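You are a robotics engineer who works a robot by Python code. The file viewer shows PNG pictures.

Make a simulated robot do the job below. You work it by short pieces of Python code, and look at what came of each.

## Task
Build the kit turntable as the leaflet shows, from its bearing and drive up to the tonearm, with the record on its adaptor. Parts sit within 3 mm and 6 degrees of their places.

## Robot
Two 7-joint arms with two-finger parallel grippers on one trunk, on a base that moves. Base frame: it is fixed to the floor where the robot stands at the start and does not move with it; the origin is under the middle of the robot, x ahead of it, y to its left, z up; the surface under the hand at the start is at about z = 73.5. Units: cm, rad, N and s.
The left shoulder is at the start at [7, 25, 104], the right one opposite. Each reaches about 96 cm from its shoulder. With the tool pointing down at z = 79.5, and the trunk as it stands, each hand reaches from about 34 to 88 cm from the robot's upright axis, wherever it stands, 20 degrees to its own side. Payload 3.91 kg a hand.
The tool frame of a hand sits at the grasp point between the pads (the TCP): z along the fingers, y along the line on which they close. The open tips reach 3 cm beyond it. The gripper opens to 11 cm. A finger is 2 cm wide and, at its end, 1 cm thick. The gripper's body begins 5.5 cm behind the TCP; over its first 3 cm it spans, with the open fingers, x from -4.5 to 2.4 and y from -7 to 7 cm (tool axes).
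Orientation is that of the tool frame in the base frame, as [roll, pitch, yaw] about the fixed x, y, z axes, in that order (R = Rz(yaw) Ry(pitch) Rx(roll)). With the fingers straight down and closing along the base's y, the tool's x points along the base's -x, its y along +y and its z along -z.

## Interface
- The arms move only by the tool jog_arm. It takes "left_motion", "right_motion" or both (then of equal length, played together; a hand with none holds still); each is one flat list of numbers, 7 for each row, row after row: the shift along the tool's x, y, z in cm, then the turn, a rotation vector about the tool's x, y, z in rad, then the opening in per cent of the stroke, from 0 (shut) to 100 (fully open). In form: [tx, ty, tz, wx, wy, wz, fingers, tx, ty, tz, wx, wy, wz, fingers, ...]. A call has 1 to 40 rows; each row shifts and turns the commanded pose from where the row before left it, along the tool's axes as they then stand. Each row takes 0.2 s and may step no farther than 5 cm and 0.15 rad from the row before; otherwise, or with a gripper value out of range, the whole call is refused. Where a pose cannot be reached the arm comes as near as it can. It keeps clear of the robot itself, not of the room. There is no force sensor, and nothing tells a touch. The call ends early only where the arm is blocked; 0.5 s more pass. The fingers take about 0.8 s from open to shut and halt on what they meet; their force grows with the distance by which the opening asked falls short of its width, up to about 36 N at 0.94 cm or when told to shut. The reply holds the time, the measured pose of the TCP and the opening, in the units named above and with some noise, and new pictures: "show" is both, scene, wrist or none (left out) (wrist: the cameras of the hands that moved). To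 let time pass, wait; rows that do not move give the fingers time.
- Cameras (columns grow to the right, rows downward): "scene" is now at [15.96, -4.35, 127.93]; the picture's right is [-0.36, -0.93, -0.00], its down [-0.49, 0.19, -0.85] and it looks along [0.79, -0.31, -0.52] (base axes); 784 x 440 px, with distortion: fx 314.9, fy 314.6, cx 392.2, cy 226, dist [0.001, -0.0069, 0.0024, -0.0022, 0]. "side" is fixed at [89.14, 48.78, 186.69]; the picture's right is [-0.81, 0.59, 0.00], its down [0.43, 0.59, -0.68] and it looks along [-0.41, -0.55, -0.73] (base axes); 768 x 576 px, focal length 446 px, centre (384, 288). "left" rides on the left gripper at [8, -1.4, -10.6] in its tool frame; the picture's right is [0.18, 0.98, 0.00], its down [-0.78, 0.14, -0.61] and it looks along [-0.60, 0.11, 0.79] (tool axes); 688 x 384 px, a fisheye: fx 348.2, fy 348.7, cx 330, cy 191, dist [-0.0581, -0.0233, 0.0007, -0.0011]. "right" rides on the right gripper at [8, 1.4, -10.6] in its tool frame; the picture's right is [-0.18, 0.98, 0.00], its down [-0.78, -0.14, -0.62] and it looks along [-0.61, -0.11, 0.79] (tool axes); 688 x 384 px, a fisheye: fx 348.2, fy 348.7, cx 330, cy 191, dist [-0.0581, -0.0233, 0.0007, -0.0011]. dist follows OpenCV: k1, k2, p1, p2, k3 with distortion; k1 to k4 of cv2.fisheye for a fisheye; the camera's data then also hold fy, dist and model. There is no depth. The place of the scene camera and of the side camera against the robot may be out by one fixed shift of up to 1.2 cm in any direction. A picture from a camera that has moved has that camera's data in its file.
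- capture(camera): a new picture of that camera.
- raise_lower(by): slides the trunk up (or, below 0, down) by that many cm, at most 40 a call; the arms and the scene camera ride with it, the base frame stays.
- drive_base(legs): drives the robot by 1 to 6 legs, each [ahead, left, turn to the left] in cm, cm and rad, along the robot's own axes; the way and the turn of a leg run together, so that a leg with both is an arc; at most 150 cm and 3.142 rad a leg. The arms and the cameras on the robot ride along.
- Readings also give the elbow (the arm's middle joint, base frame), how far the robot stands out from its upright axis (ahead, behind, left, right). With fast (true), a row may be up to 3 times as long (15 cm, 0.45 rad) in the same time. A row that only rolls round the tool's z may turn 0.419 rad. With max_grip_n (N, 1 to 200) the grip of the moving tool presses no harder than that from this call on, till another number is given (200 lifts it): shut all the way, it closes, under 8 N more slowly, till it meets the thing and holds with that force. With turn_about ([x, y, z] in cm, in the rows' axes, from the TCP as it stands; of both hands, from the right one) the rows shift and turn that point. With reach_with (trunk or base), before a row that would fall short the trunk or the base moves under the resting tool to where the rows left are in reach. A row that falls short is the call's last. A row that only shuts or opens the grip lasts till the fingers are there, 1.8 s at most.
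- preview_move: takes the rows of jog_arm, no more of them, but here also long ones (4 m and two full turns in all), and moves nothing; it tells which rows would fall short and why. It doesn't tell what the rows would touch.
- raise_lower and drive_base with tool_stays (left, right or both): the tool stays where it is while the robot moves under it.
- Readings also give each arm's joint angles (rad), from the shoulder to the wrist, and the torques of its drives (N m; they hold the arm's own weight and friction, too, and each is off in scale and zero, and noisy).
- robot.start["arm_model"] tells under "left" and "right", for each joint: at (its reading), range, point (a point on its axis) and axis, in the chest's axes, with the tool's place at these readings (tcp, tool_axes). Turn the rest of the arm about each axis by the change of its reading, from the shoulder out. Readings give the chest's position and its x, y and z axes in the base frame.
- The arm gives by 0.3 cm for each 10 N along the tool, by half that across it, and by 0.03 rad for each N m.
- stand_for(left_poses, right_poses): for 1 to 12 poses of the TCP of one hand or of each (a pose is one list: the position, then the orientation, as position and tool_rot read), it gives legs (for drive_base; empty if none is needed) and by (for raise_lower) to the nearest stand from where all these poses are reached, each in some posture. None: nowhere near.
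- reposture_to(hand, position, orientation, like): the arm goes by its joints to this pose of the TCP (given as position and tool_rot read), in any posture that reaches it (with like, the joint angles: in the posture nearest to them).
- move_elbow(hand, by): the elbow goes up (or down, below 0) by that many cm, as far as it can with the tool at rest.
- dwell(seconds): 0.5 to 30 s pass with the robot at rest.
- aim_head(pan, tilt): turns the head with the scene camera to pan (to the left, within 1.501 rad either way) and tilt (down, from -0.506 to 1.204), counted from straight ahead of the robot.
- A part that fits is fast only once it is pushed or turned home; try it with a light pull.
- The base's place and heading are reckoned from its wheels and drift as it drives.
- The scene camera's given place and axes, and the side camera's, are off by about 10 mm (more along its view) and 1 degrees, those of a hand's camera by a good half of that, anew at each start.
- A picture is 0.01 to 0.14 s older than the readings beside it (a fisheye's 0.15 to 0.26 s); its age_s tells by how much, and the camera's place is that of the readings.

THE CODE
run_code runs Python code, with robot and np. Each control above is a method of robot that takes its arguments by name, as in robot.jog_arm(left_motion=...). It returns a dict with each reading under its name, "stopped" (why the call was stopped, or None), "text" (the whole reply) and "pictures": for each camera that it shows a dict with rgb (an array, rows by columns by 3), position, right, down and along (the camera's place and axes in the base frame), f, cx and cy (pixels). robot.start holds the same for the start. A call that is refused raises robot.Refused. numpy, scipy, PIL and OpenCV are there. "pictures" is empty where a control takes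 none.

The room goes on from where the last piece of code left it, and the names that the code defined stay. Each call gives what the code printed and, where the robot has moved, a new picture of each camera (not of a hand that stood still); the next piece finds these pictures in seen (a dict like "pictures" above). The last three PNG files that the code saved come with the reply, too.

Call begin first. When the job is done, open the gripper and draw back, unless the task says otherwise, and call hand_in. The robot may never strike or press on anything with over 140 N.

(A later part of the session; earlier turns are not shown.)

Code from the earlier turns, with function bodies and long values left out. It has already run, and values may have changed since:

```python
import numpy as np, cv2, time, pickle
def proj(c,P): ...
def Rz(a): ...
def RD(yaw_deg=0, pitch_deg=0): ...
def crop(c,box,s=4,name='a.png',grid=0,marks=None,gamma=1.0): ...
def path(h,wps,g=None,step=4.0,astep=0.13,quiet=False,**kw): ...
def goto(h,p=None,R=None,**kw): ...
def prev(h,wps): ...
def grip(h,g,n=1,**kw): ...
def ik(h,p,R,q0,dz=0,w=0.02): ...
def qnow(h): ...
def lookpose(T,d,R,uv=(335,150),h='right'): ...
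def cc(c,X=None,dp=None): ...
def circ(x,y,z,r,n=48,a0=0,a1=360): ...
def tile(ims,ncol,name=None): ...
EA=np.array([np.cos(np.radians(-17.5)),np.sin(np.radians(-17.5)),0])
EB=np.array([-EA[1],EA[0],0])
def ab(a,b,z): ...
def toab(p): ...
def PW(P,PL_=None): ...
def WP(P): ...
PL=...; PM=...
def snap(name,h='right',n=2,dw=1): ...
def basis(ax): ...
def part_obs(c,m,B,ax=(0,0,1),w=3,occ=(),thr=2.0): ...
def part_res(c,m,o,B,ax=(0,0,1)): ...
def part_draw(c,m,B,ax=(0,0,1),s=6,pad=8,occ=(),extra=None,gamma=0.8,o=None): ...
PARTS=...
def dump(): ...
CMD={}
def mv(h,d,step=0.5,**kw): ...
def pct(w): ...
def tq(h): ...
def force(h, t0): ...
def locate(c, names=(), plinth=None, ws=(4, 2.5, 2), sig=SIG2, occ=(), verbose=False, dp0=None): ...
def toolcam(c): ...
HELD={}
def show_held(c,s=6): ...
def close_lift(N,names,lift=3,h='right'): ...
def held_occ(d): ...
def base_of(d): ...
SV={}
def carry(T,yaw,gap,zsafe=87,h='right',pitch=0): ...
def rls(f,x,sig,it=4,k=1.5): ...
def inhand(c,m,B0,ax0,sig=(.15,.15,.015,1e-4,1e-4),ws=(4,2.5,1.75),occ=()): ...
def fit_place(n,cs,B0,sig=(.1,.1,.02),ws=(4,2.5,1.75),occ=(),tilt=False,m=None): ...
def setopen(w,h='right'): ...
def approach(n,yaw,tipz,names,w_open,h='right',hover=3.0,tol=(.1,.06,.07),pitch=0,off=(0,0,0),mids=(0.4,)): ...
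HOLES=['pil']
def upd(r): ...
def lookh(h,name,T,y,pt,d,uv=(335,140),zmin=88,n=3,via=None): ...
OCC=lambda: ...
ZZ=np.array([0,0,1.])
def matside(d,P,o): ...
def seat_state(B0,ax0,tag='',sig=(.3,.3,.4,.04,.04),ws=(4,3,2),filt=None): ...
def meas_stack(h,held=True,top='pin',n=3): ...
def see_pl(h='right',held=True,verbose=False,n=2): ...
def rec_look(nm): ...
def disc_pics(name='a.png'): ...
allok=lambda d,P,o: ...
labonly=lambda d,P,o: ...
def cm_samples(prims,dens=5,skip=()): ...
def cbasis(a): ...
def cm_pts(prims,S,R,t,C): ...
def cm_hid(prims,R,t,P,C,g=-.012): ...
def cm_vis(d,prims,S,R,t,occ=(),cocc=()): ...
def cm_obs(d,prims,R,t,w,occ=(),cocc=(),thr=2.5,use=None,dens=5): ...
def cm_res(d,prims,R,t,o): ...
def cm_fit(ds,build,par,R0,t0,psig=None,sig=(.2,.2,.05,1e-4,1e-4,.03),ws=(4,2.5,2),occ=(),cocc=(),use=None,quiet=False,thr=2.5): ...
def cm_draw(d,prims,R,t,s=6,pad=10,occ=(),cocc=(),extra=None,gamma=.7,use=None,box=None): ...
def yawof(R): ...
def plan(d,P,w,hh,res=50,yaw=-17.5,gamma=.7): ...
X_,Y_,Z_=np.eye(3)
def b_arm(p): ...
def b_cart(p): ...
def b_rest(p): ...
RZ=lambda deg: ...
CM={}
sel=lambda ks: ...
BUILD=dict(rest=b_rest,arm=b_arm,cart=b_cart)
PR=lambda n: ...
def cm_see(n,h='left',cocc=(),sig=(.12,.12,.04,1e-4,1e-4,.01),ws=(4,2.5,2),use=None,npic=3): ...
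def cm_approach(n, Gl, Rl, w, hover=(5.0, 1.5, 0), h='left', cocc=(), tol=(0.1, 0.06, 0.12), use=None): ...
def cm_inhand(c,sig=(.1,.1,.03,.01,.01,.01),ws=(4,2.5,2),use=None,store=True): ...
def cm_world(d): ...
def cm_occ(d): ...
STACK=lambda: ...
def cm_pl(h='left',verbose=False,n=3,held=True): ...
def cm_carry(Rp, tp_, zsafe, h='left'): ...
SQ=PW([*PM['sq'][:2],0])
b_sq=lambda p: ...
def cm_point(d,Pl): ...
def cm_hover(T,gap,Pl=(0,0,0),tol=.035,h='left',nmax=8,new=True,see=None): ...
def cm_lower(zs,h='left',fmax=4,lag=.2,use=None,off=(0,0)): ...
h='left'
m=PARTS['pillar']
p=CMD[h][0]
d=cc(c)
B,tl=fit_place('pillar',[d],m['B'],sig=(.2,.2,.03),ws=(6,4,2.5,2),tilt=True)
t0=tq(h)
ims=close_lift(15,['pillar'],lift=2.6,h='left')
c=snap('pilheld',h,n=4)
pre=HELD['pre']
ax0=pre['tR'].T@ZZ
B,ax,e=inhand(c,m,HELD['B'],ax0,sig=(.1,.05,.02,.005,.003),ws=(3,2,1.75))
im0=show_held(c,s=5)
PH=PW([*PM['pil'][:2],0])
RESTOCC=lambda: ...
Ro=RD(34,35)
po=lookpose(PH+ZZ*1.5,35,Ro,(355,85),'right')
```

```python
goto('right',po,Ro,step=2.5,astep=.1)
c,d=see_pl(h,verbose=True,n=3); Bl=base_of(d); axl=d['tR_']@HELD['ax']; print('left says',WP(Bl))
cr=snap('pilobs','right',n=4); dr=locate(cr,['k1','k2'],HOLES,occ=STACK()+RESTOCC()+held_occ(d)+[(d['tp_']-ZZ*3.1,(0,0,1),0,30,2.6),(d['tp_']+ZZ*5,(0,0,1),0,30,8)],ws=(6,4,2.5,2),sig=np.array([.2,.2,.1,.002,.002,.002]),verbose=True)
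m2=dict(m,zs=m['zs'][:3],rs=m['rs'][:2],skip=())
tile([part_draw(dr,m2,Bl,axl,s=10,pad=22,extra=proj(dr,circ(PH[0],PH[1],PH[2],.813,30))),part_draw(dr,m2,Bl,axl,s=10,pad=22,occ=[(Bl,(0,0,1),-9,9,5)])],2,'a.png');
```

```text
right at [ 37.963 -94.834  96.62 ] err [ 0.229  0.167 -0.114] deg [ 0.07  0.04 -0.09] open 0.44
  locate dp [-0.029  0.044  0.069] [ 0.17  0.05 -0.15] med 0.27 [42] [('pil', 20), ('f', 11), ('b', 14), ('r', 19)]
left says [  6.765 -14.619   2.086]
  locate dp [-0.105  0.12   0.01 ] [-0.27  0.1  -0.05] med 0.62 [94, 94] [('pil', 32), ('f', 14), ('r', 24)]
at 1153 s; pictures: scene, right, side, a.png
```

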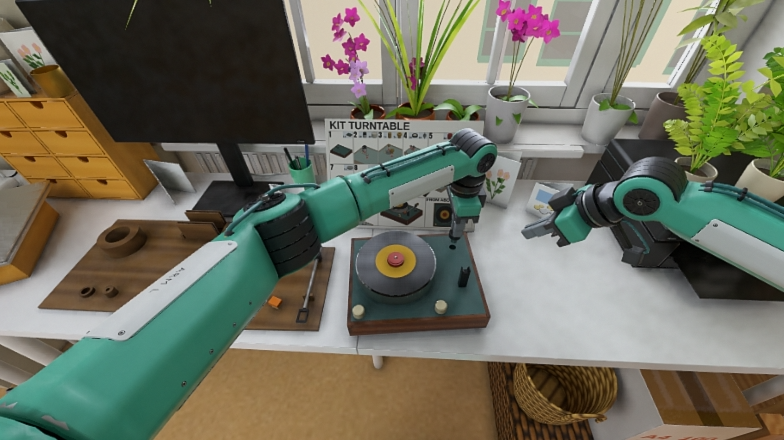

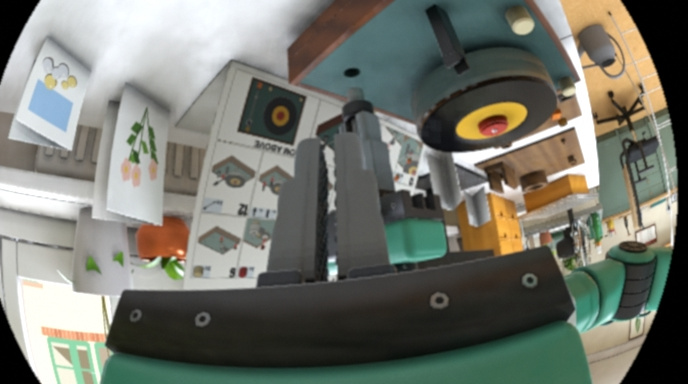

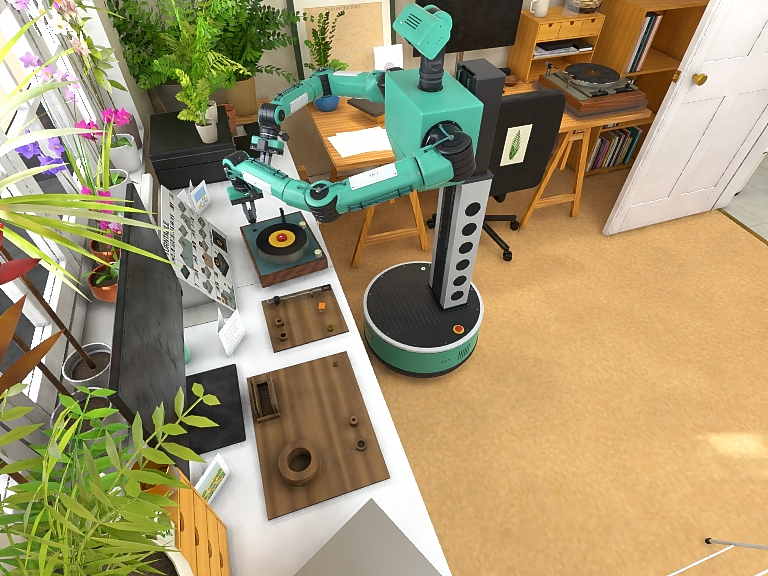

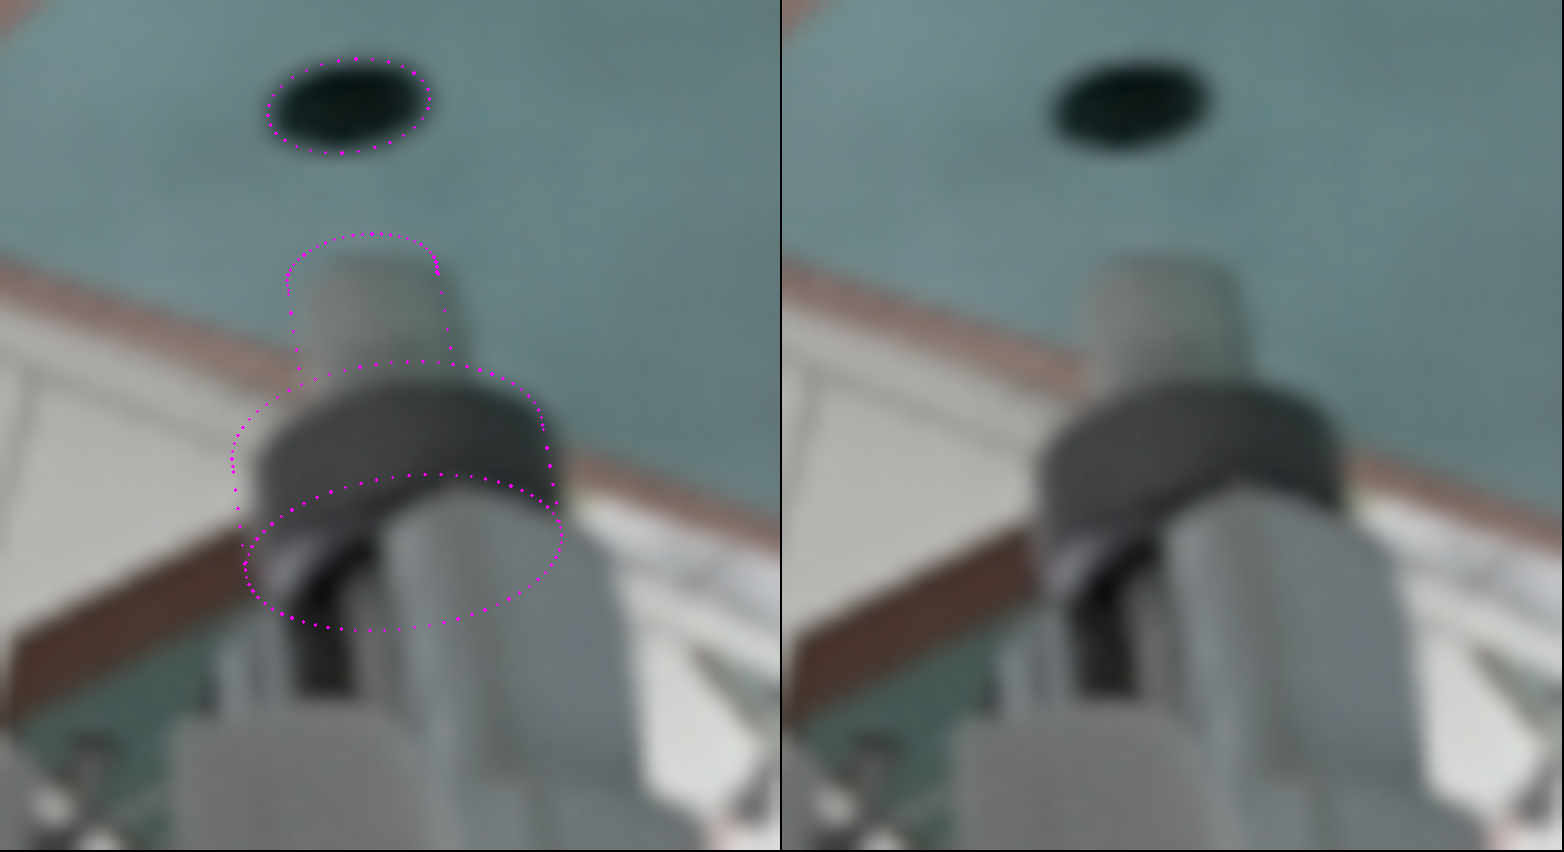

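```python
m2=dict(m,zs=[0,2.0,3.0],rs=[.74,1.45],skip=((1,1),))
def pil_joint(d,dr,B0,ax0,ws=(3.5,2.5,2)):
    x=np.zeros(3)
    for w in ws:
        B=B0+x; oL=part_obs(d,m2,B,ax0,w=min(w,2.5)); oR=part_obs(dr,m2,B,ax0,w=w,occ=[(d['tp_']-ZZ*3.1,(0,0,1),0,30,1.0)],thr=1.5)
        x,r=rls(lambda x:np.r_[part_res(d,m2,oL,B0+x,ax0)/.8,part_res(dr,m2,oR,B0+x,ax0)/.5],x,[.2,.2,.2],k=1.)
    print('   joint shift',x@Rz(PL[3]),len(oL[0]),len(oR[0])); return B0+x
Bj=pil_joint(d,dr,Bl,axl); print(WP(Bj)-WP(PH))
tile([part_draw(dr,m2,Bj,axl,s=10,pad=22,extra=proj(dr,circ(PH[0],PH[1],PH[2],.813,30))),part_draw(d,m2,Bj,axl,s=8,pad=22,extra=proj(d,circ(PH[0],PH[1],PH[2],.813,30)))],2,'a.png');
print('in hand',d['tR_'].T@(Bj-d['tp_']),HELD['B'])
```

```text
joint shift [-0.053  0.135  0.145] 38 72
[0.018 0.011 2.231]
in hand [ 0.23  -0.033  6.412] [0.093 0.02  6.556]
at 1153 s; pictures: a.png
```

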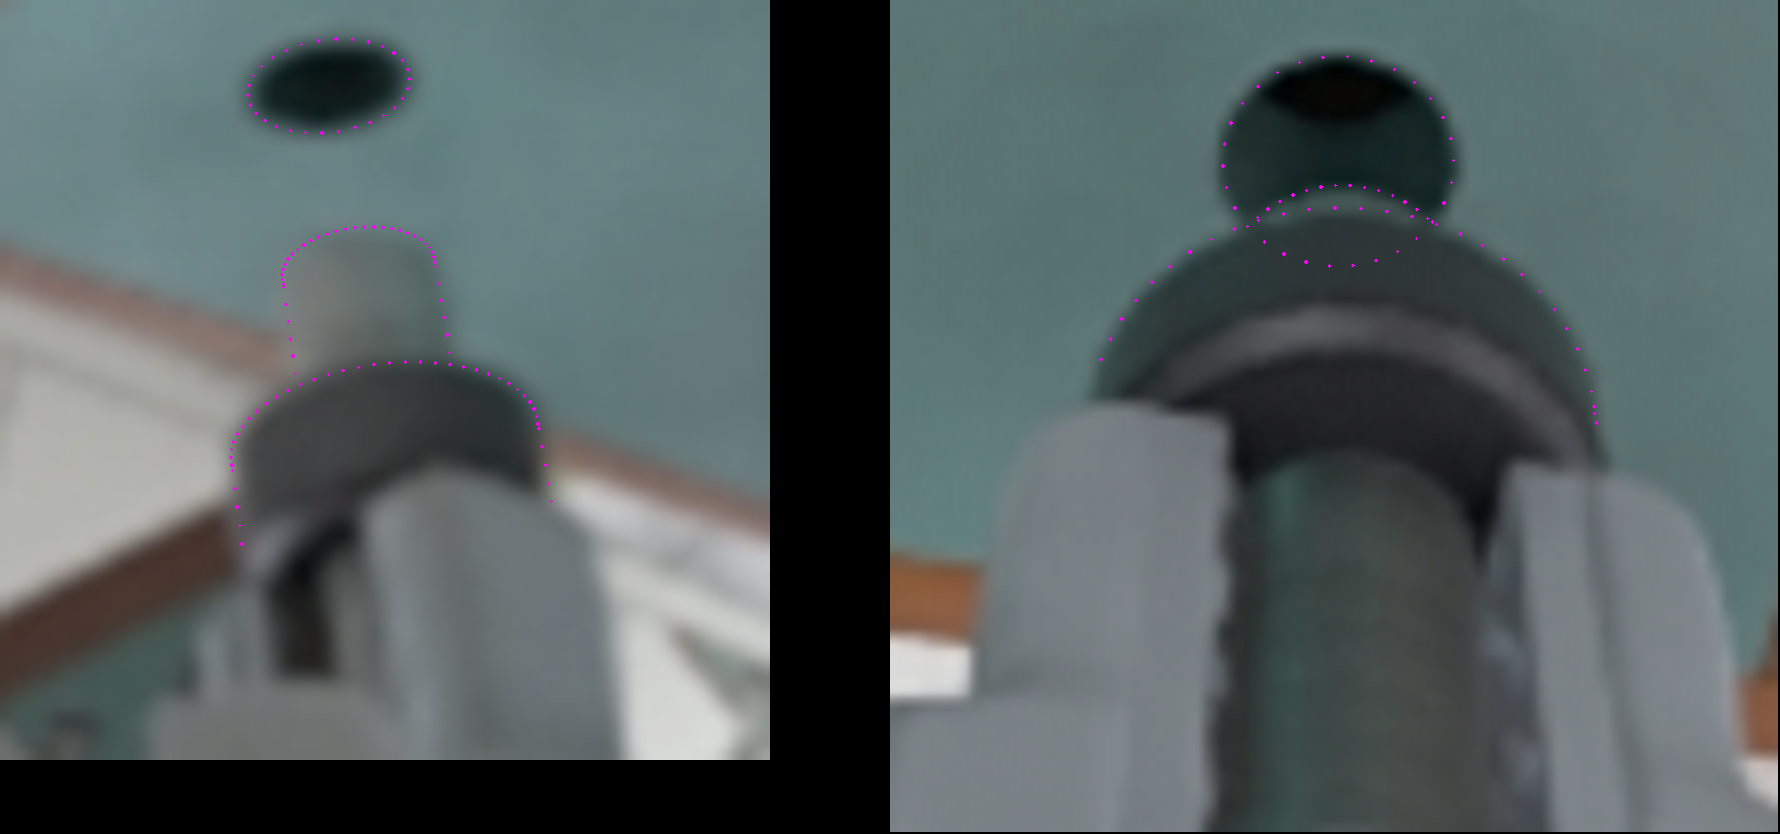

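```python
HELD['B']=d['tR_'].T@(Bj-d['tp_']); e1,e2,e3=basis(HELD['ax']); HELD.update(t=HELD['B'],R=np.array([e1,e2,e3]).T)
see_round=lambda h,verbose=False:see_pl(h,verbose=verbose,n=3)
c,d=cm_hover(PH,0.3,tol=.04,see=see_round)
cr2=snap(None,'right',n=4,dw=0); dr=dict(dr,rgb=cr2['rgb']); Bl=base_of(d); Bj=pil_joint(d,dr,Bl,d['tR_']@HELD['ax'],ws=(2.5,2)); print('joint off',WP(Bj)-WP(PH))
ims=[part_draw(dr,m2,Bj,axl,s=10,pad=22,extra=proj(dr,circ(PH[0],PH[1],PH[2],.813,30)))]
if np.hypot(*(Bj-PH)[:2])<0.07:
    ok=cm_lower([-0.2,-0.7,-1.3,-1.8]); print(ok)
    cr2=snap(None,'right',n=2,dw=0); dr=dict(dr,rgb=cr2['rgb']); ims.append(part_draw(dr,m2,base_of(SV['d']),axl,s=10,pad=22))
tile(ims,2,'a.png');
```

```text
locate dp [-0.032  0.052  0.068] [ 0.16  0.03 -0.15] med 0.31 [42] [('pil', 19), ('f', 11), ('b', 14), ('r', 19)]
  off u,v,z [0.007 0.006 2.24 ] yaw 79.17 tilt [-0.19 -0.55]
  off u,v,z [0.042 0.067 0.798] yaw 79.15 tilt [-0.23 -0.5 ]
  off u,v,z [0.081 0.092 0.283] yaw 79.31 tilt [-0.22 -0.43]
  off u,v,z [0.02  0.059 0.191] yaw 79.27 tilt [-0.21 -0.44]
  off u,v,z [0.01  0.032 0.204] yaw 79.28 tilt [-0.24 -0.42]
   joint shift [ 0.001 -0.023 -0.044] 38 73
joint off [0.011 0.009 0.16 ]
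  aim -0.20 off u,v,z [-0.006  0.044 -0.257] F [ 0.  -0.3  0. ]
  aim -0.70 off u,v,z [-0.049  0.046 -0.66 ] F [-0.1 -0.4  0.1]
  aim -1.30 off u,v,z [-0.027  0.032 -1.277] F [-0.2 -1.4 -0.8]
  aim -1.80 off u,v,z [-0.037  0.041 -1.884] F [-0.2 -0.6 -0.4]
True
at 1166 s; pictures: scene, left, side, a.png
```

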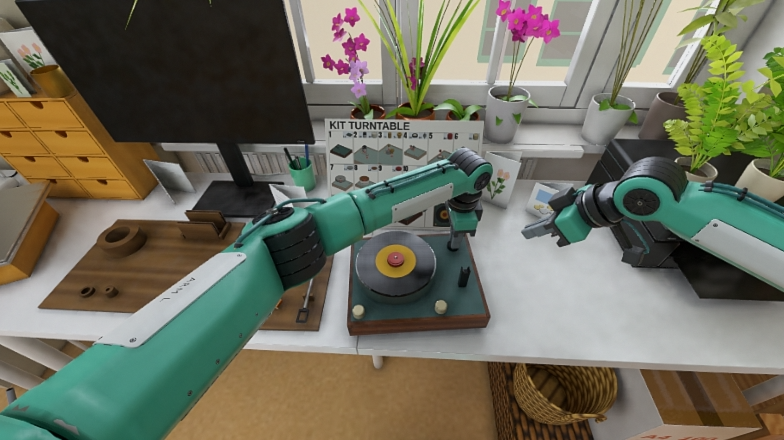

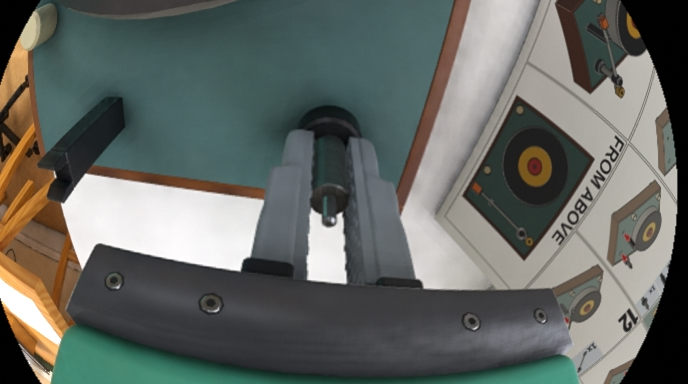

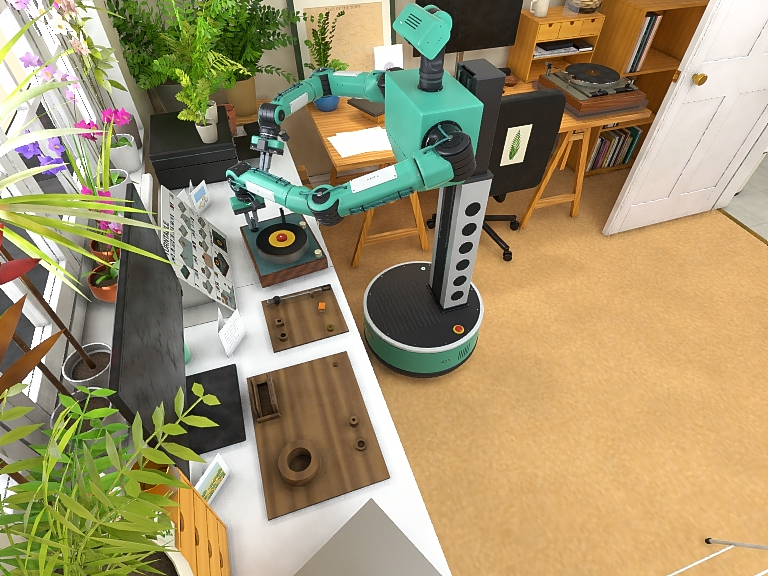

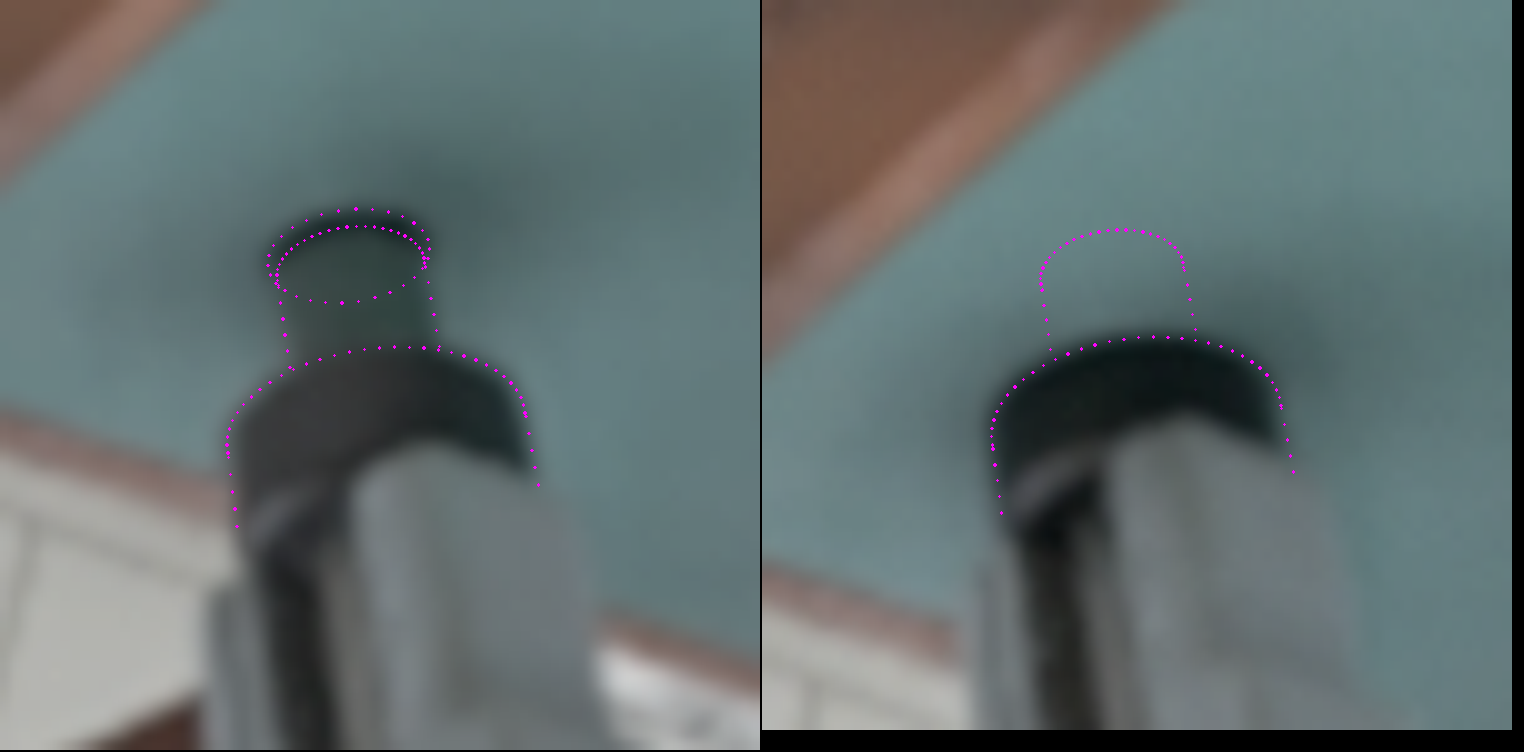

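```python
ok=cm_lower([-2.05,-2.2],fmax=2.5,lag=.12); print(ok)
if ok: print(cm_lower([-2.35],fmax=2.5,lag=.12))
grip(h,pct(3.0),max_grip_n=200); upd(robot.dwell(seconds=.5)); mv(h,(0,0,7),0.7)
setopen(9,h)
PILOCC=lambda:[(PH,(0,0,1),-.1,1.3,1.65),(PH,(0,0,1),-.1,6.2,.9)]
XO=RESTOCC()+PILOCC(); ds=[]
for nm,T_,y,pt,dd in [('w1',PW([4,-14.5,3]),-101,0,21),('w2',PW([1,-14.5,3]),-101,22,23),('w3',PW([3,-14.5,3]),-50,10,23)]:
    c=lookh('left',nm,T_,y,pt,dd,uv=(325,125),zmin=PL[2]+8.2)
    if c is not None: ds.append(locate(c,['k1','k2'],[],occ=STACK()+XO,ws=(4,2.5,2),sig=np.array([.12,.12,.08,.0015,.0015,.002]),verbose=True))
cr2=snap('w4','right',n=4); dr=dict(dr,rgb=cr2['rgb'])
def b_pil(p): return [('c',(0,0,0),Z_,p['z1'],p['r1']),('c',(0,0,p['z1']),Z_,p['z2']-p['z1'],p['r2']),('c',(0,0,p['z2']),Z_,p['z3']-p['z2'],p['r3'])]
BUILD['pil']=b_pil; PIL=dict(z1=1.1,r1=1.45,z2=4.85,r2=.7,z3=5.9,r3=.24)
p,R,t=cm_fit(ds+[dr],b_pil,PIL,RZ(-11),PH,{k:.05 for k in PIL},sig=(.06,.06,.005,.01,.01,1e-4),ws=(3,2.5,2)); CM['pil']=[p,R,t]; print('pillar',WP(t)-WP(PH),np.degrees(R[:,2]@Rz(PL[3]))[:2],{k:round(float(v),3) for k,v in p.items()})
p,R,t=cm_fit(ds+[dr],b_rest,*CM['rest'],sig=(.06,.06,.05,.01,.01,.02),use=[1,2,3],ws=(3,2)); CM['rest'][1:]=[R,t]; print('rest',WP(t)-WP(SQ),yawof(R),np.degrees(R[:,2]@Rz(PL[3]))[:2])
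tile([cm_draw(d,PR('pil'),*CM['pil'][1:],s=5,pad=8) for d in ds+[dr]],4,'a.png');
```

```text
aim -2.05 off u,v,z [ 0.009  0.044 -1.946] F [-0.6 -0.5 -2.7]
  held up
False
left opening 3.03 at [ 50.203 -84.605  83.88 ]
left opening 9.05 at [ 50.358 -84.78   90.95 ]
w1 [ 70.3 -64.   91.1] [ 1.293 -0.003 -1.351  1.141  1.222 -1.649 -0.354]
  locate dp [-0.067  0.072  0.088] [-0.02  0.03 -0.03] med 0.18 [92] [('f', 11), ('b', 18), ('r', 23)]
w2 [ 66.7 -59.8  91.3] [ 1.122  0.281 -1.199  1.534  1.246 -1.405 -0.328]
  locate dp [ 0.002  0.029 -0.123] [ 0.01  0.01 -0.03] med 0.18 [67] [('f', 10), ('b', 13), ('r', 25)]
w3 [ 66.2 -63.8  92.1] [ 1.168  0.091 -1.236  1.464  1.011 -1.66   0.67 ]
  locate dp [-0.007  0.001 -0.003] [ 0.   -0.   -0.01] med 0.22 [] [('b', 11), ('r', 28)]
  pts [148, 151, 161, 161] med 0.23
pillar [-0.017 -0.033  0.003] [-0.076  0.113] {'z1': 1.203, 'r1': 1.462, 'z2': 4.816, 'r2': 0.681, 'z3': 5.921, 'r3': 0.233}
  pts [95, 140, 147, 150] med 0.29
rest [ 0.037 -0.049 -1.978] -11.626177871975068 [0.055 0.214]
at 1177 s; pictures: scene, left, side, a.png
```

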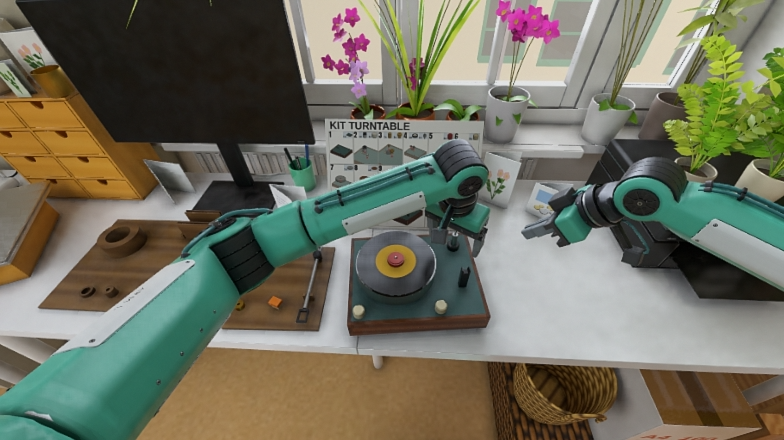

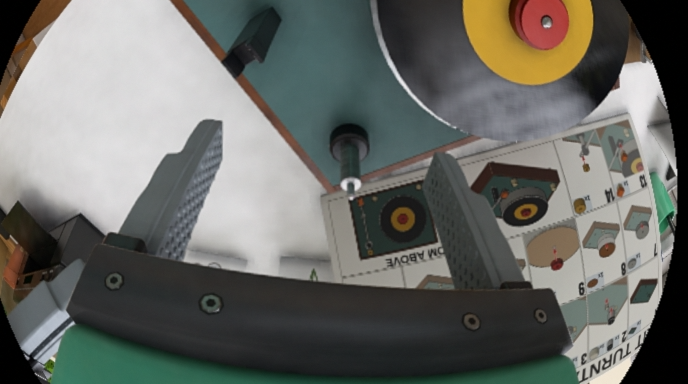

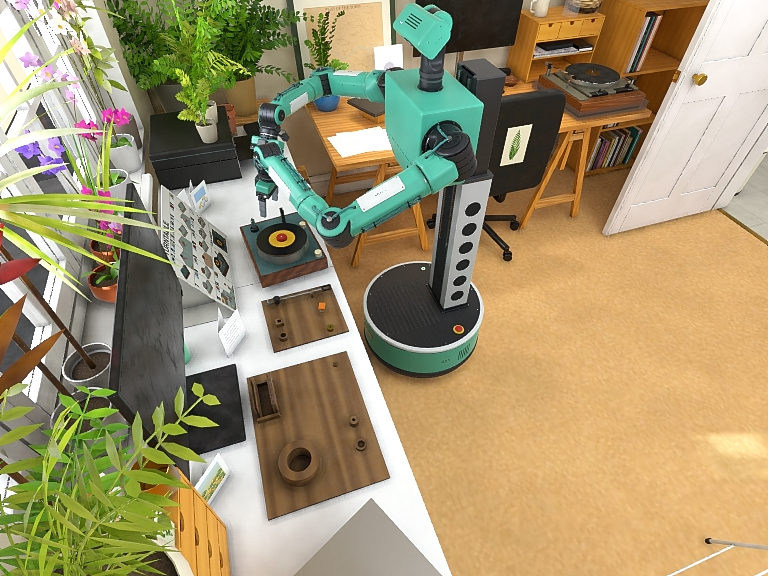

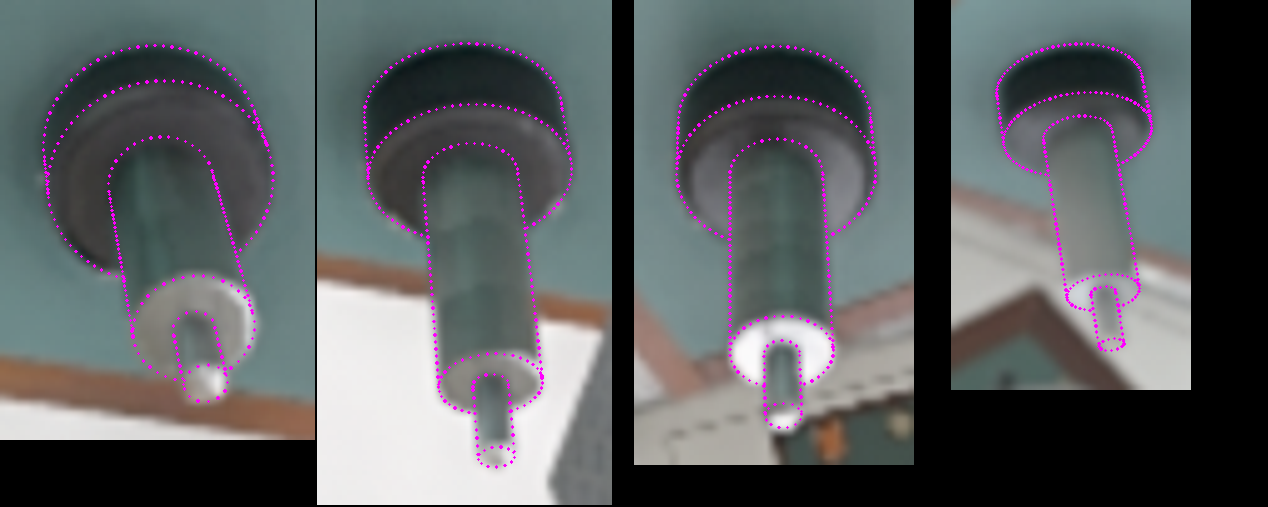

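```python
p,R,t=CM['pil']; PARTS['pil2']=dict(B=t.copy(),zs=[0,p['z1'],p['z2'],p['z3']],rs=[p['r1'],p['r2'],p['r3']],fl=[],skip=((2,0),)); HOLES=[]; ONPL=['k1','k2','pil2']; XO=RESTOCC(); T2=['wt','hub']; dump()
pl_=CMD[h][0]; path(h,[((pl_[0],pl_[1],98),None),(ab(68,-32,98),RD(-16,0))],step=2.5,quiet=True)
Ro=RD(72,40); po=lookpose(PW([-1,-14.5,5]),32,Ro,(355,80),'right'); print('observer',WP(po),ik('right',po,Ro,qnow('right')))
goto('right',po,Ro,step=2.5,astep=.1)
c,d,R2,t2=cm_approach('arm',(0,0,0.75+3.04),RD(0,0),3.6,hover=(6,2.5,0),use=[0,1,6,7],tol=(.1,.05,.1))
cm_draw(d,PR('arm'),R2,t2,s=4,box=(240,0,420,280)).save('a.png')
```

```text
observer [ -1.05  -29.365  18.042] (array([ 1.059,  0.95 , -1.014,  1.61 ,  1.878, -1.326, -1.036]), np.float64(3.029332975231588e-05))
right at [ 40.107 -97.681  97.69 ] err [ 0.248 -0.101  0.001] deg [ 0.38 -0.1   0.09] open 0.44
left opening 3.62 at [ 55.108 -50.949  97.97 ]
  z 6 to go (tool) [0.016 0.022 5.944] rot [-0.29  0.03  0.48]
  z 2.5 to go (tool) [-0.099  0.01   2.514] rot [-0.29  0.03  0.27]
  z 0 to go (tool) [ 0.093  0.065 -0.096] rot [-0.29  0.03  0.24]
  z 0 to go (tool) [0.014 0.01  0.119] rot [-0.29  0.03  0.21]
  z 0 to go (tool) [ 0.028 -0.053 -0.012] rot [-0.29  0.03  0.22]
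  z 0 to go (tool) [-0.06  -0.011 -0.045] rot [-0.29  0.03  0.26]
at 1195 s; pictures: scene, right, left, side, a.png
```

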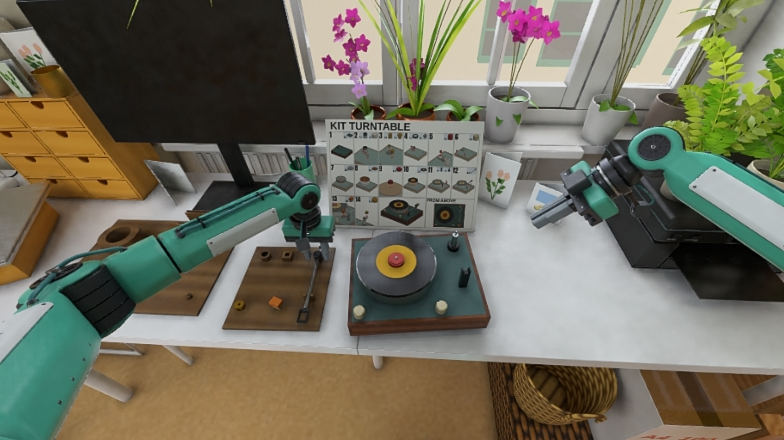

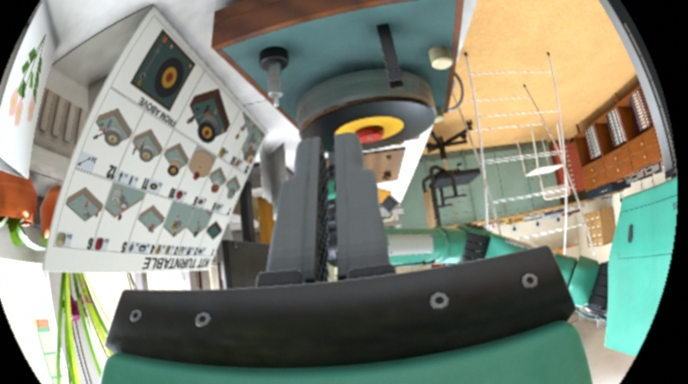

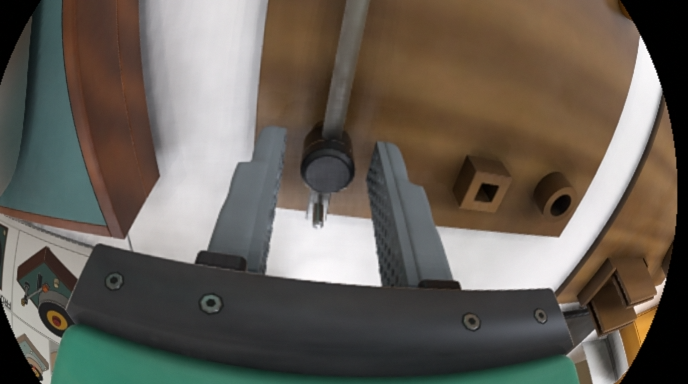

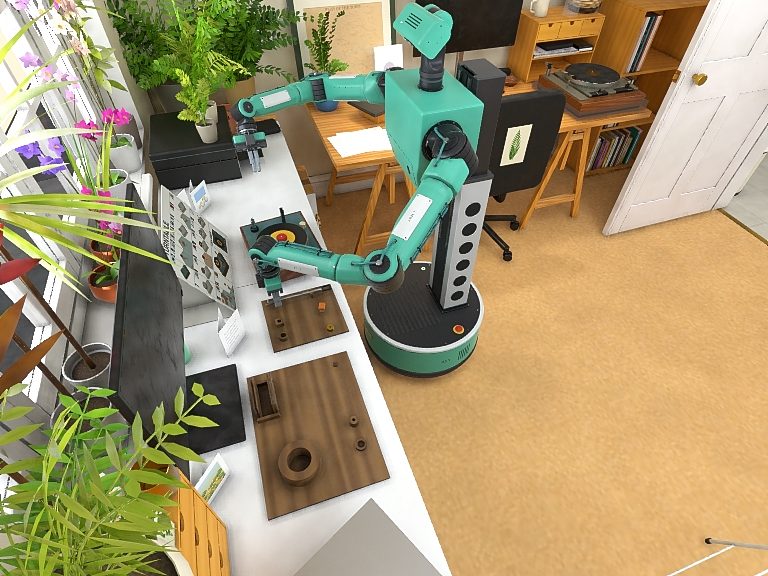

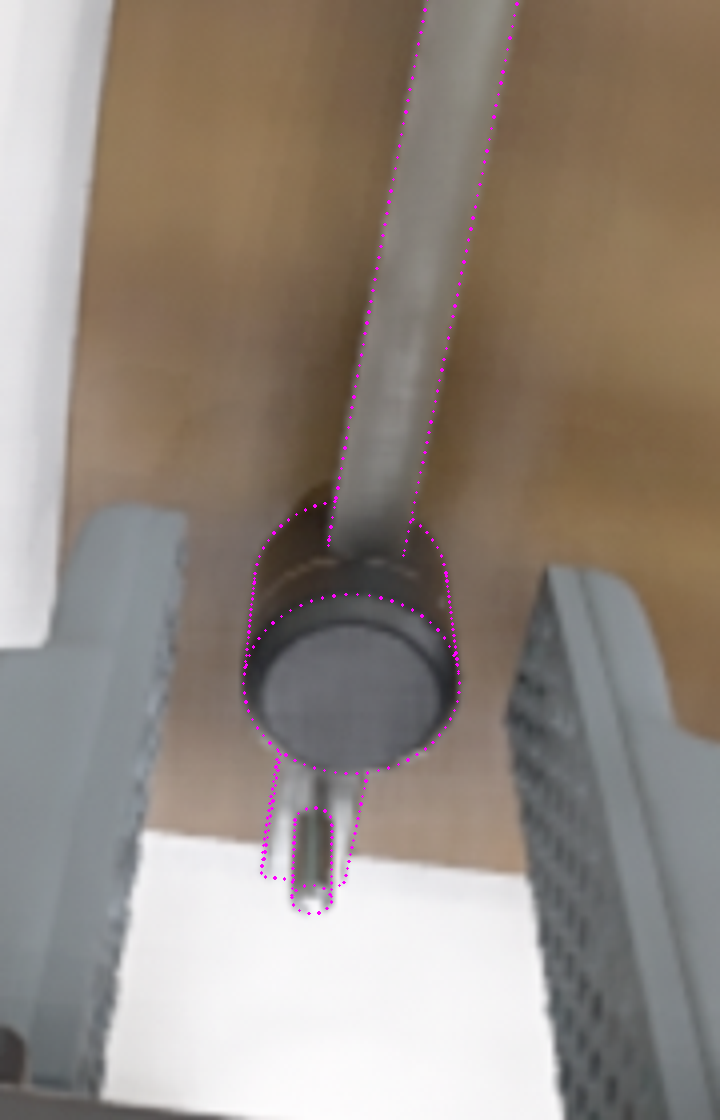

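```python
setopen(2.7,h); t0=tq(h); grip(h,0,max_grip_n=25); c=snap(None,h,dw=2); print(c['open'],force(h,t0).round(1)); UA=[0,1,6,7]
cm_inhand(c,sig=(.08,.08,.02,.003,.003,.01),use=UA)
mv(h,(0,0,2.0),0.25); print(force(h,t0).round(1)); c=snap(None,h,n=3); cm_inhand(c,sig=(.05,.05,.02,.003,.02,.01),use=UA,store=False)
mv(h,(0,0,3),0.7); c=snap('armheld',h,n=3); cm_inhand(c,sig=(.05,.05,.02,.003,.02,.01),use=UA,store=False)
cm_draw(toolcam(c),PR('arm'),HELD['R'],HELD['t'],s=4,box=(240,0,420,280)).save('a.png')
```

```text
left opening 2.72 at [ 58.949 -50.977  79.18 ]
left opening 2.14 at [ 58.99  -50.959  79.18 ]
2.14 [ 0.1 -0.2  0.5]
  in hand t [-0.079 -0.029  3.738] moved [-0.016  0.    -0.007] turned [-0.02  0.03  0.19]
[ 0.1 -0.5  0.1]
  in hand t [-0.084 -0.032  3.73 ] moved [-0.004 -0.003 -0.008] turned [-0.05 -0.07 -0.04]
  in hand t [-0.083 -0.033  3.729] moved [-0.004 -0.004 -0.009] turned [-0.04 -0.05 -0.01]
at 1202 s; pictures: scene, left, side, a.png
```

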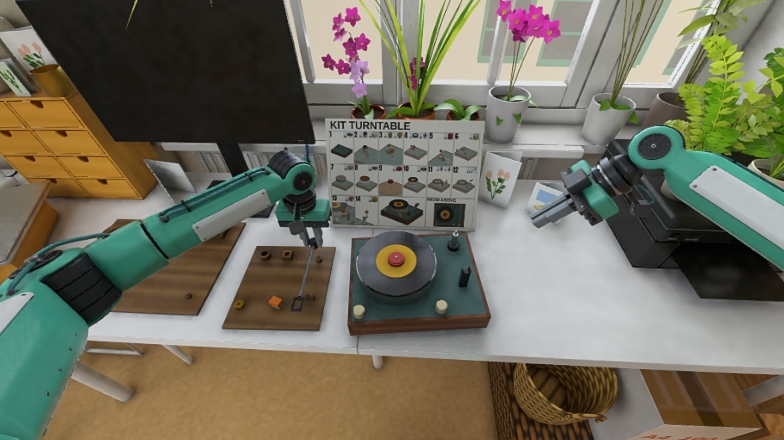

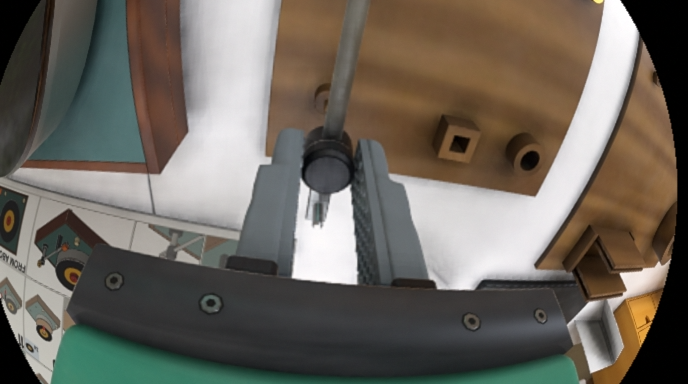

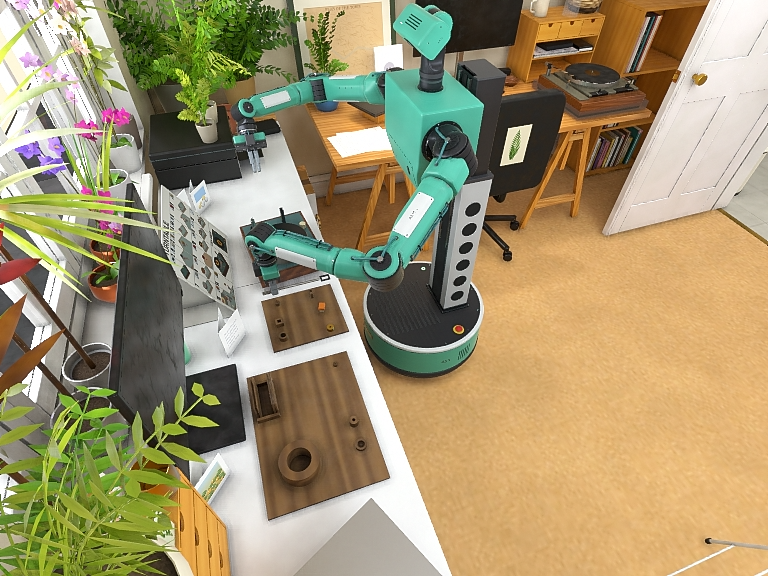

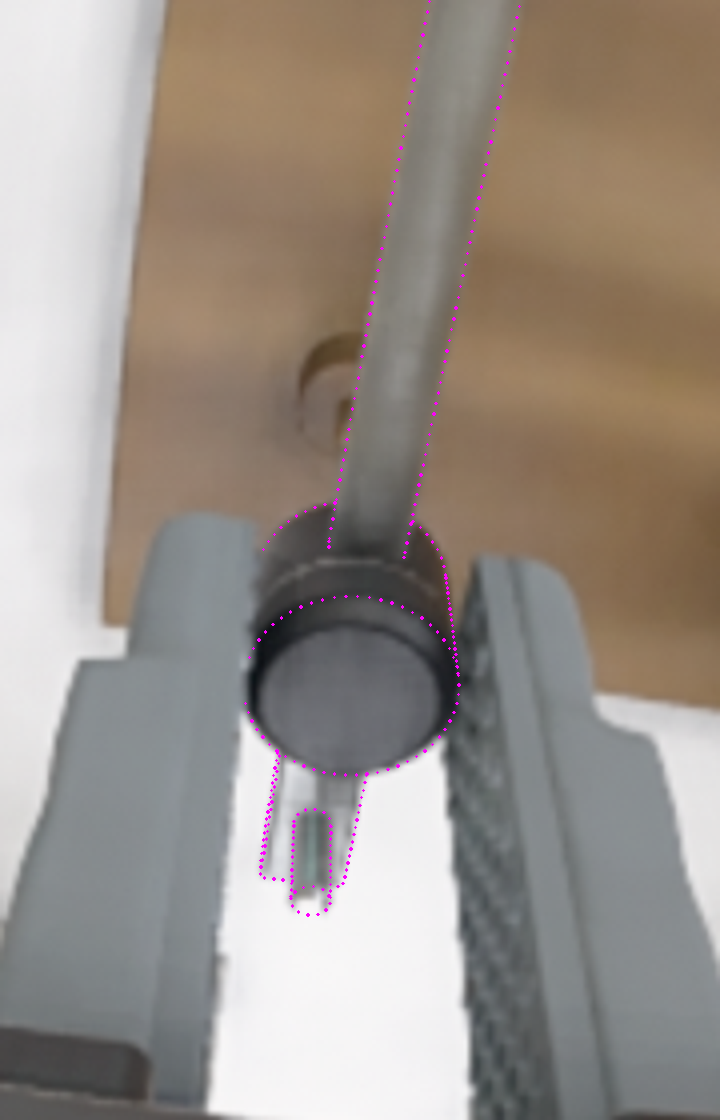

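```python
p,R,t=CM['pil']; TP=t+R[:,2]*p['z2']; NOTCH=CM['rest'][2]+CM['rest'][1][:,2]*CM['rest'][0]['z1']; dvec=TP-NOTCH; YA=np.degrees(np.arctan2(dvec[1],dvec[0])); print(WP(TP),WP(NOTCH),YA)
cr=snap('armobs0','right',n=4); dr=locate(cr,['k2','pil2'],[],occ=STACK()+RESTOCC(),ws=(6,4,2.5,2),sig=np.array([.2,.2,.1,.002,.002,.002]),verbose=True)
cm_carry(RZ(YA),TP+ZZ*2.8,90)
c,d=cm_pl(verbose=True); Rw,tw=cm_world(d); print('left: hub',(tw-TP)@Rz(PL[3]),yawof(Rw),np.degrees(Rw[:,2]@Rz(PL[3]))[:2])
def hand_prims(w): 
    o=w/2; return [('b',(-1,o,1),(1,o+1,3.04)),('b',(-1,-o-1,1),(1,-o,3.04)),('b',(-1,o,-6),(1,o+1.5,1)),('b',(-1,-o-1.5,-6),(1,-o,1)),('b',(-4.5,-7,-9),(2.4,7,-5.5))]
def obs_now(n=4): return dict(dr,rgb=snap(None,'right',n=n,dw=0)['rgb'])
d2=obs_now(); ho=[(hand_prims(c['open']),d['tR_'],d['tp_'])]
_,R2,t2=cm_fit([d,d2],b_arm,CM['arm'][0],Rw,tw,sig=(.15,.15,.15,.002,.01,.005),ws=(3,2.5,2),cocc=ho); print('joint: hub',(t2-TP)@Rz(PL[3]),yawof(R2),np.degrees(R2[:,2]@Rz(PL[3]))[:2])
pe=lambda d:np.vstack([proj(d,cm_pts(PR(n),cm_samples(PR(n),4),*CM[n][1:],d['position'])[0][cm_vis(d,PR(n),cm_samples(PR(n),4),*CM[n][1:])[2]]) for n in('pil','rest')])
cm_draw(d2,PR('arm'),R2,t2,s=6,box=(230,30,490,150),cocc=ho,extra=pe(d2)).save('a.png'); cm_draw(d,PR('arm'),R2,t2,s=4,box=(240,0,420,260),extra=pe(d)).save('b.png')
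```

```text
[  6.671 -14.518   4.819] [ -4.446 -14.506   5.313] -11.058302352578858
  locate dp [-0.206 -0.004  0.041] [-0.12 -0.01 -0.04] med 0.48 [93, 195] [('f', 20), ('b', 15), ('r', 17)]
left at [ 50.491 -84.344  90.98 ] err [ 0.294  0.109 -0.024] deg [0.24 0.04 0.05] open 2.14
  locate dp [-0.151 -0.084 -0.015] [ 0.23 -0.22  0.01] med 0.52 [96] [('b', 11), ('r', 16)]
left: hub [0.132 0.083 2.761] -11.002693913262133 [-0.081 -0.495]
  pts [150, 382] med 0.5
joint: hub [0.17  0.086 2.778] -10.850965208864107 [ 0.161 -0.493]
at 1209 s; pictures: scene, left, side, a.png, b.png
```

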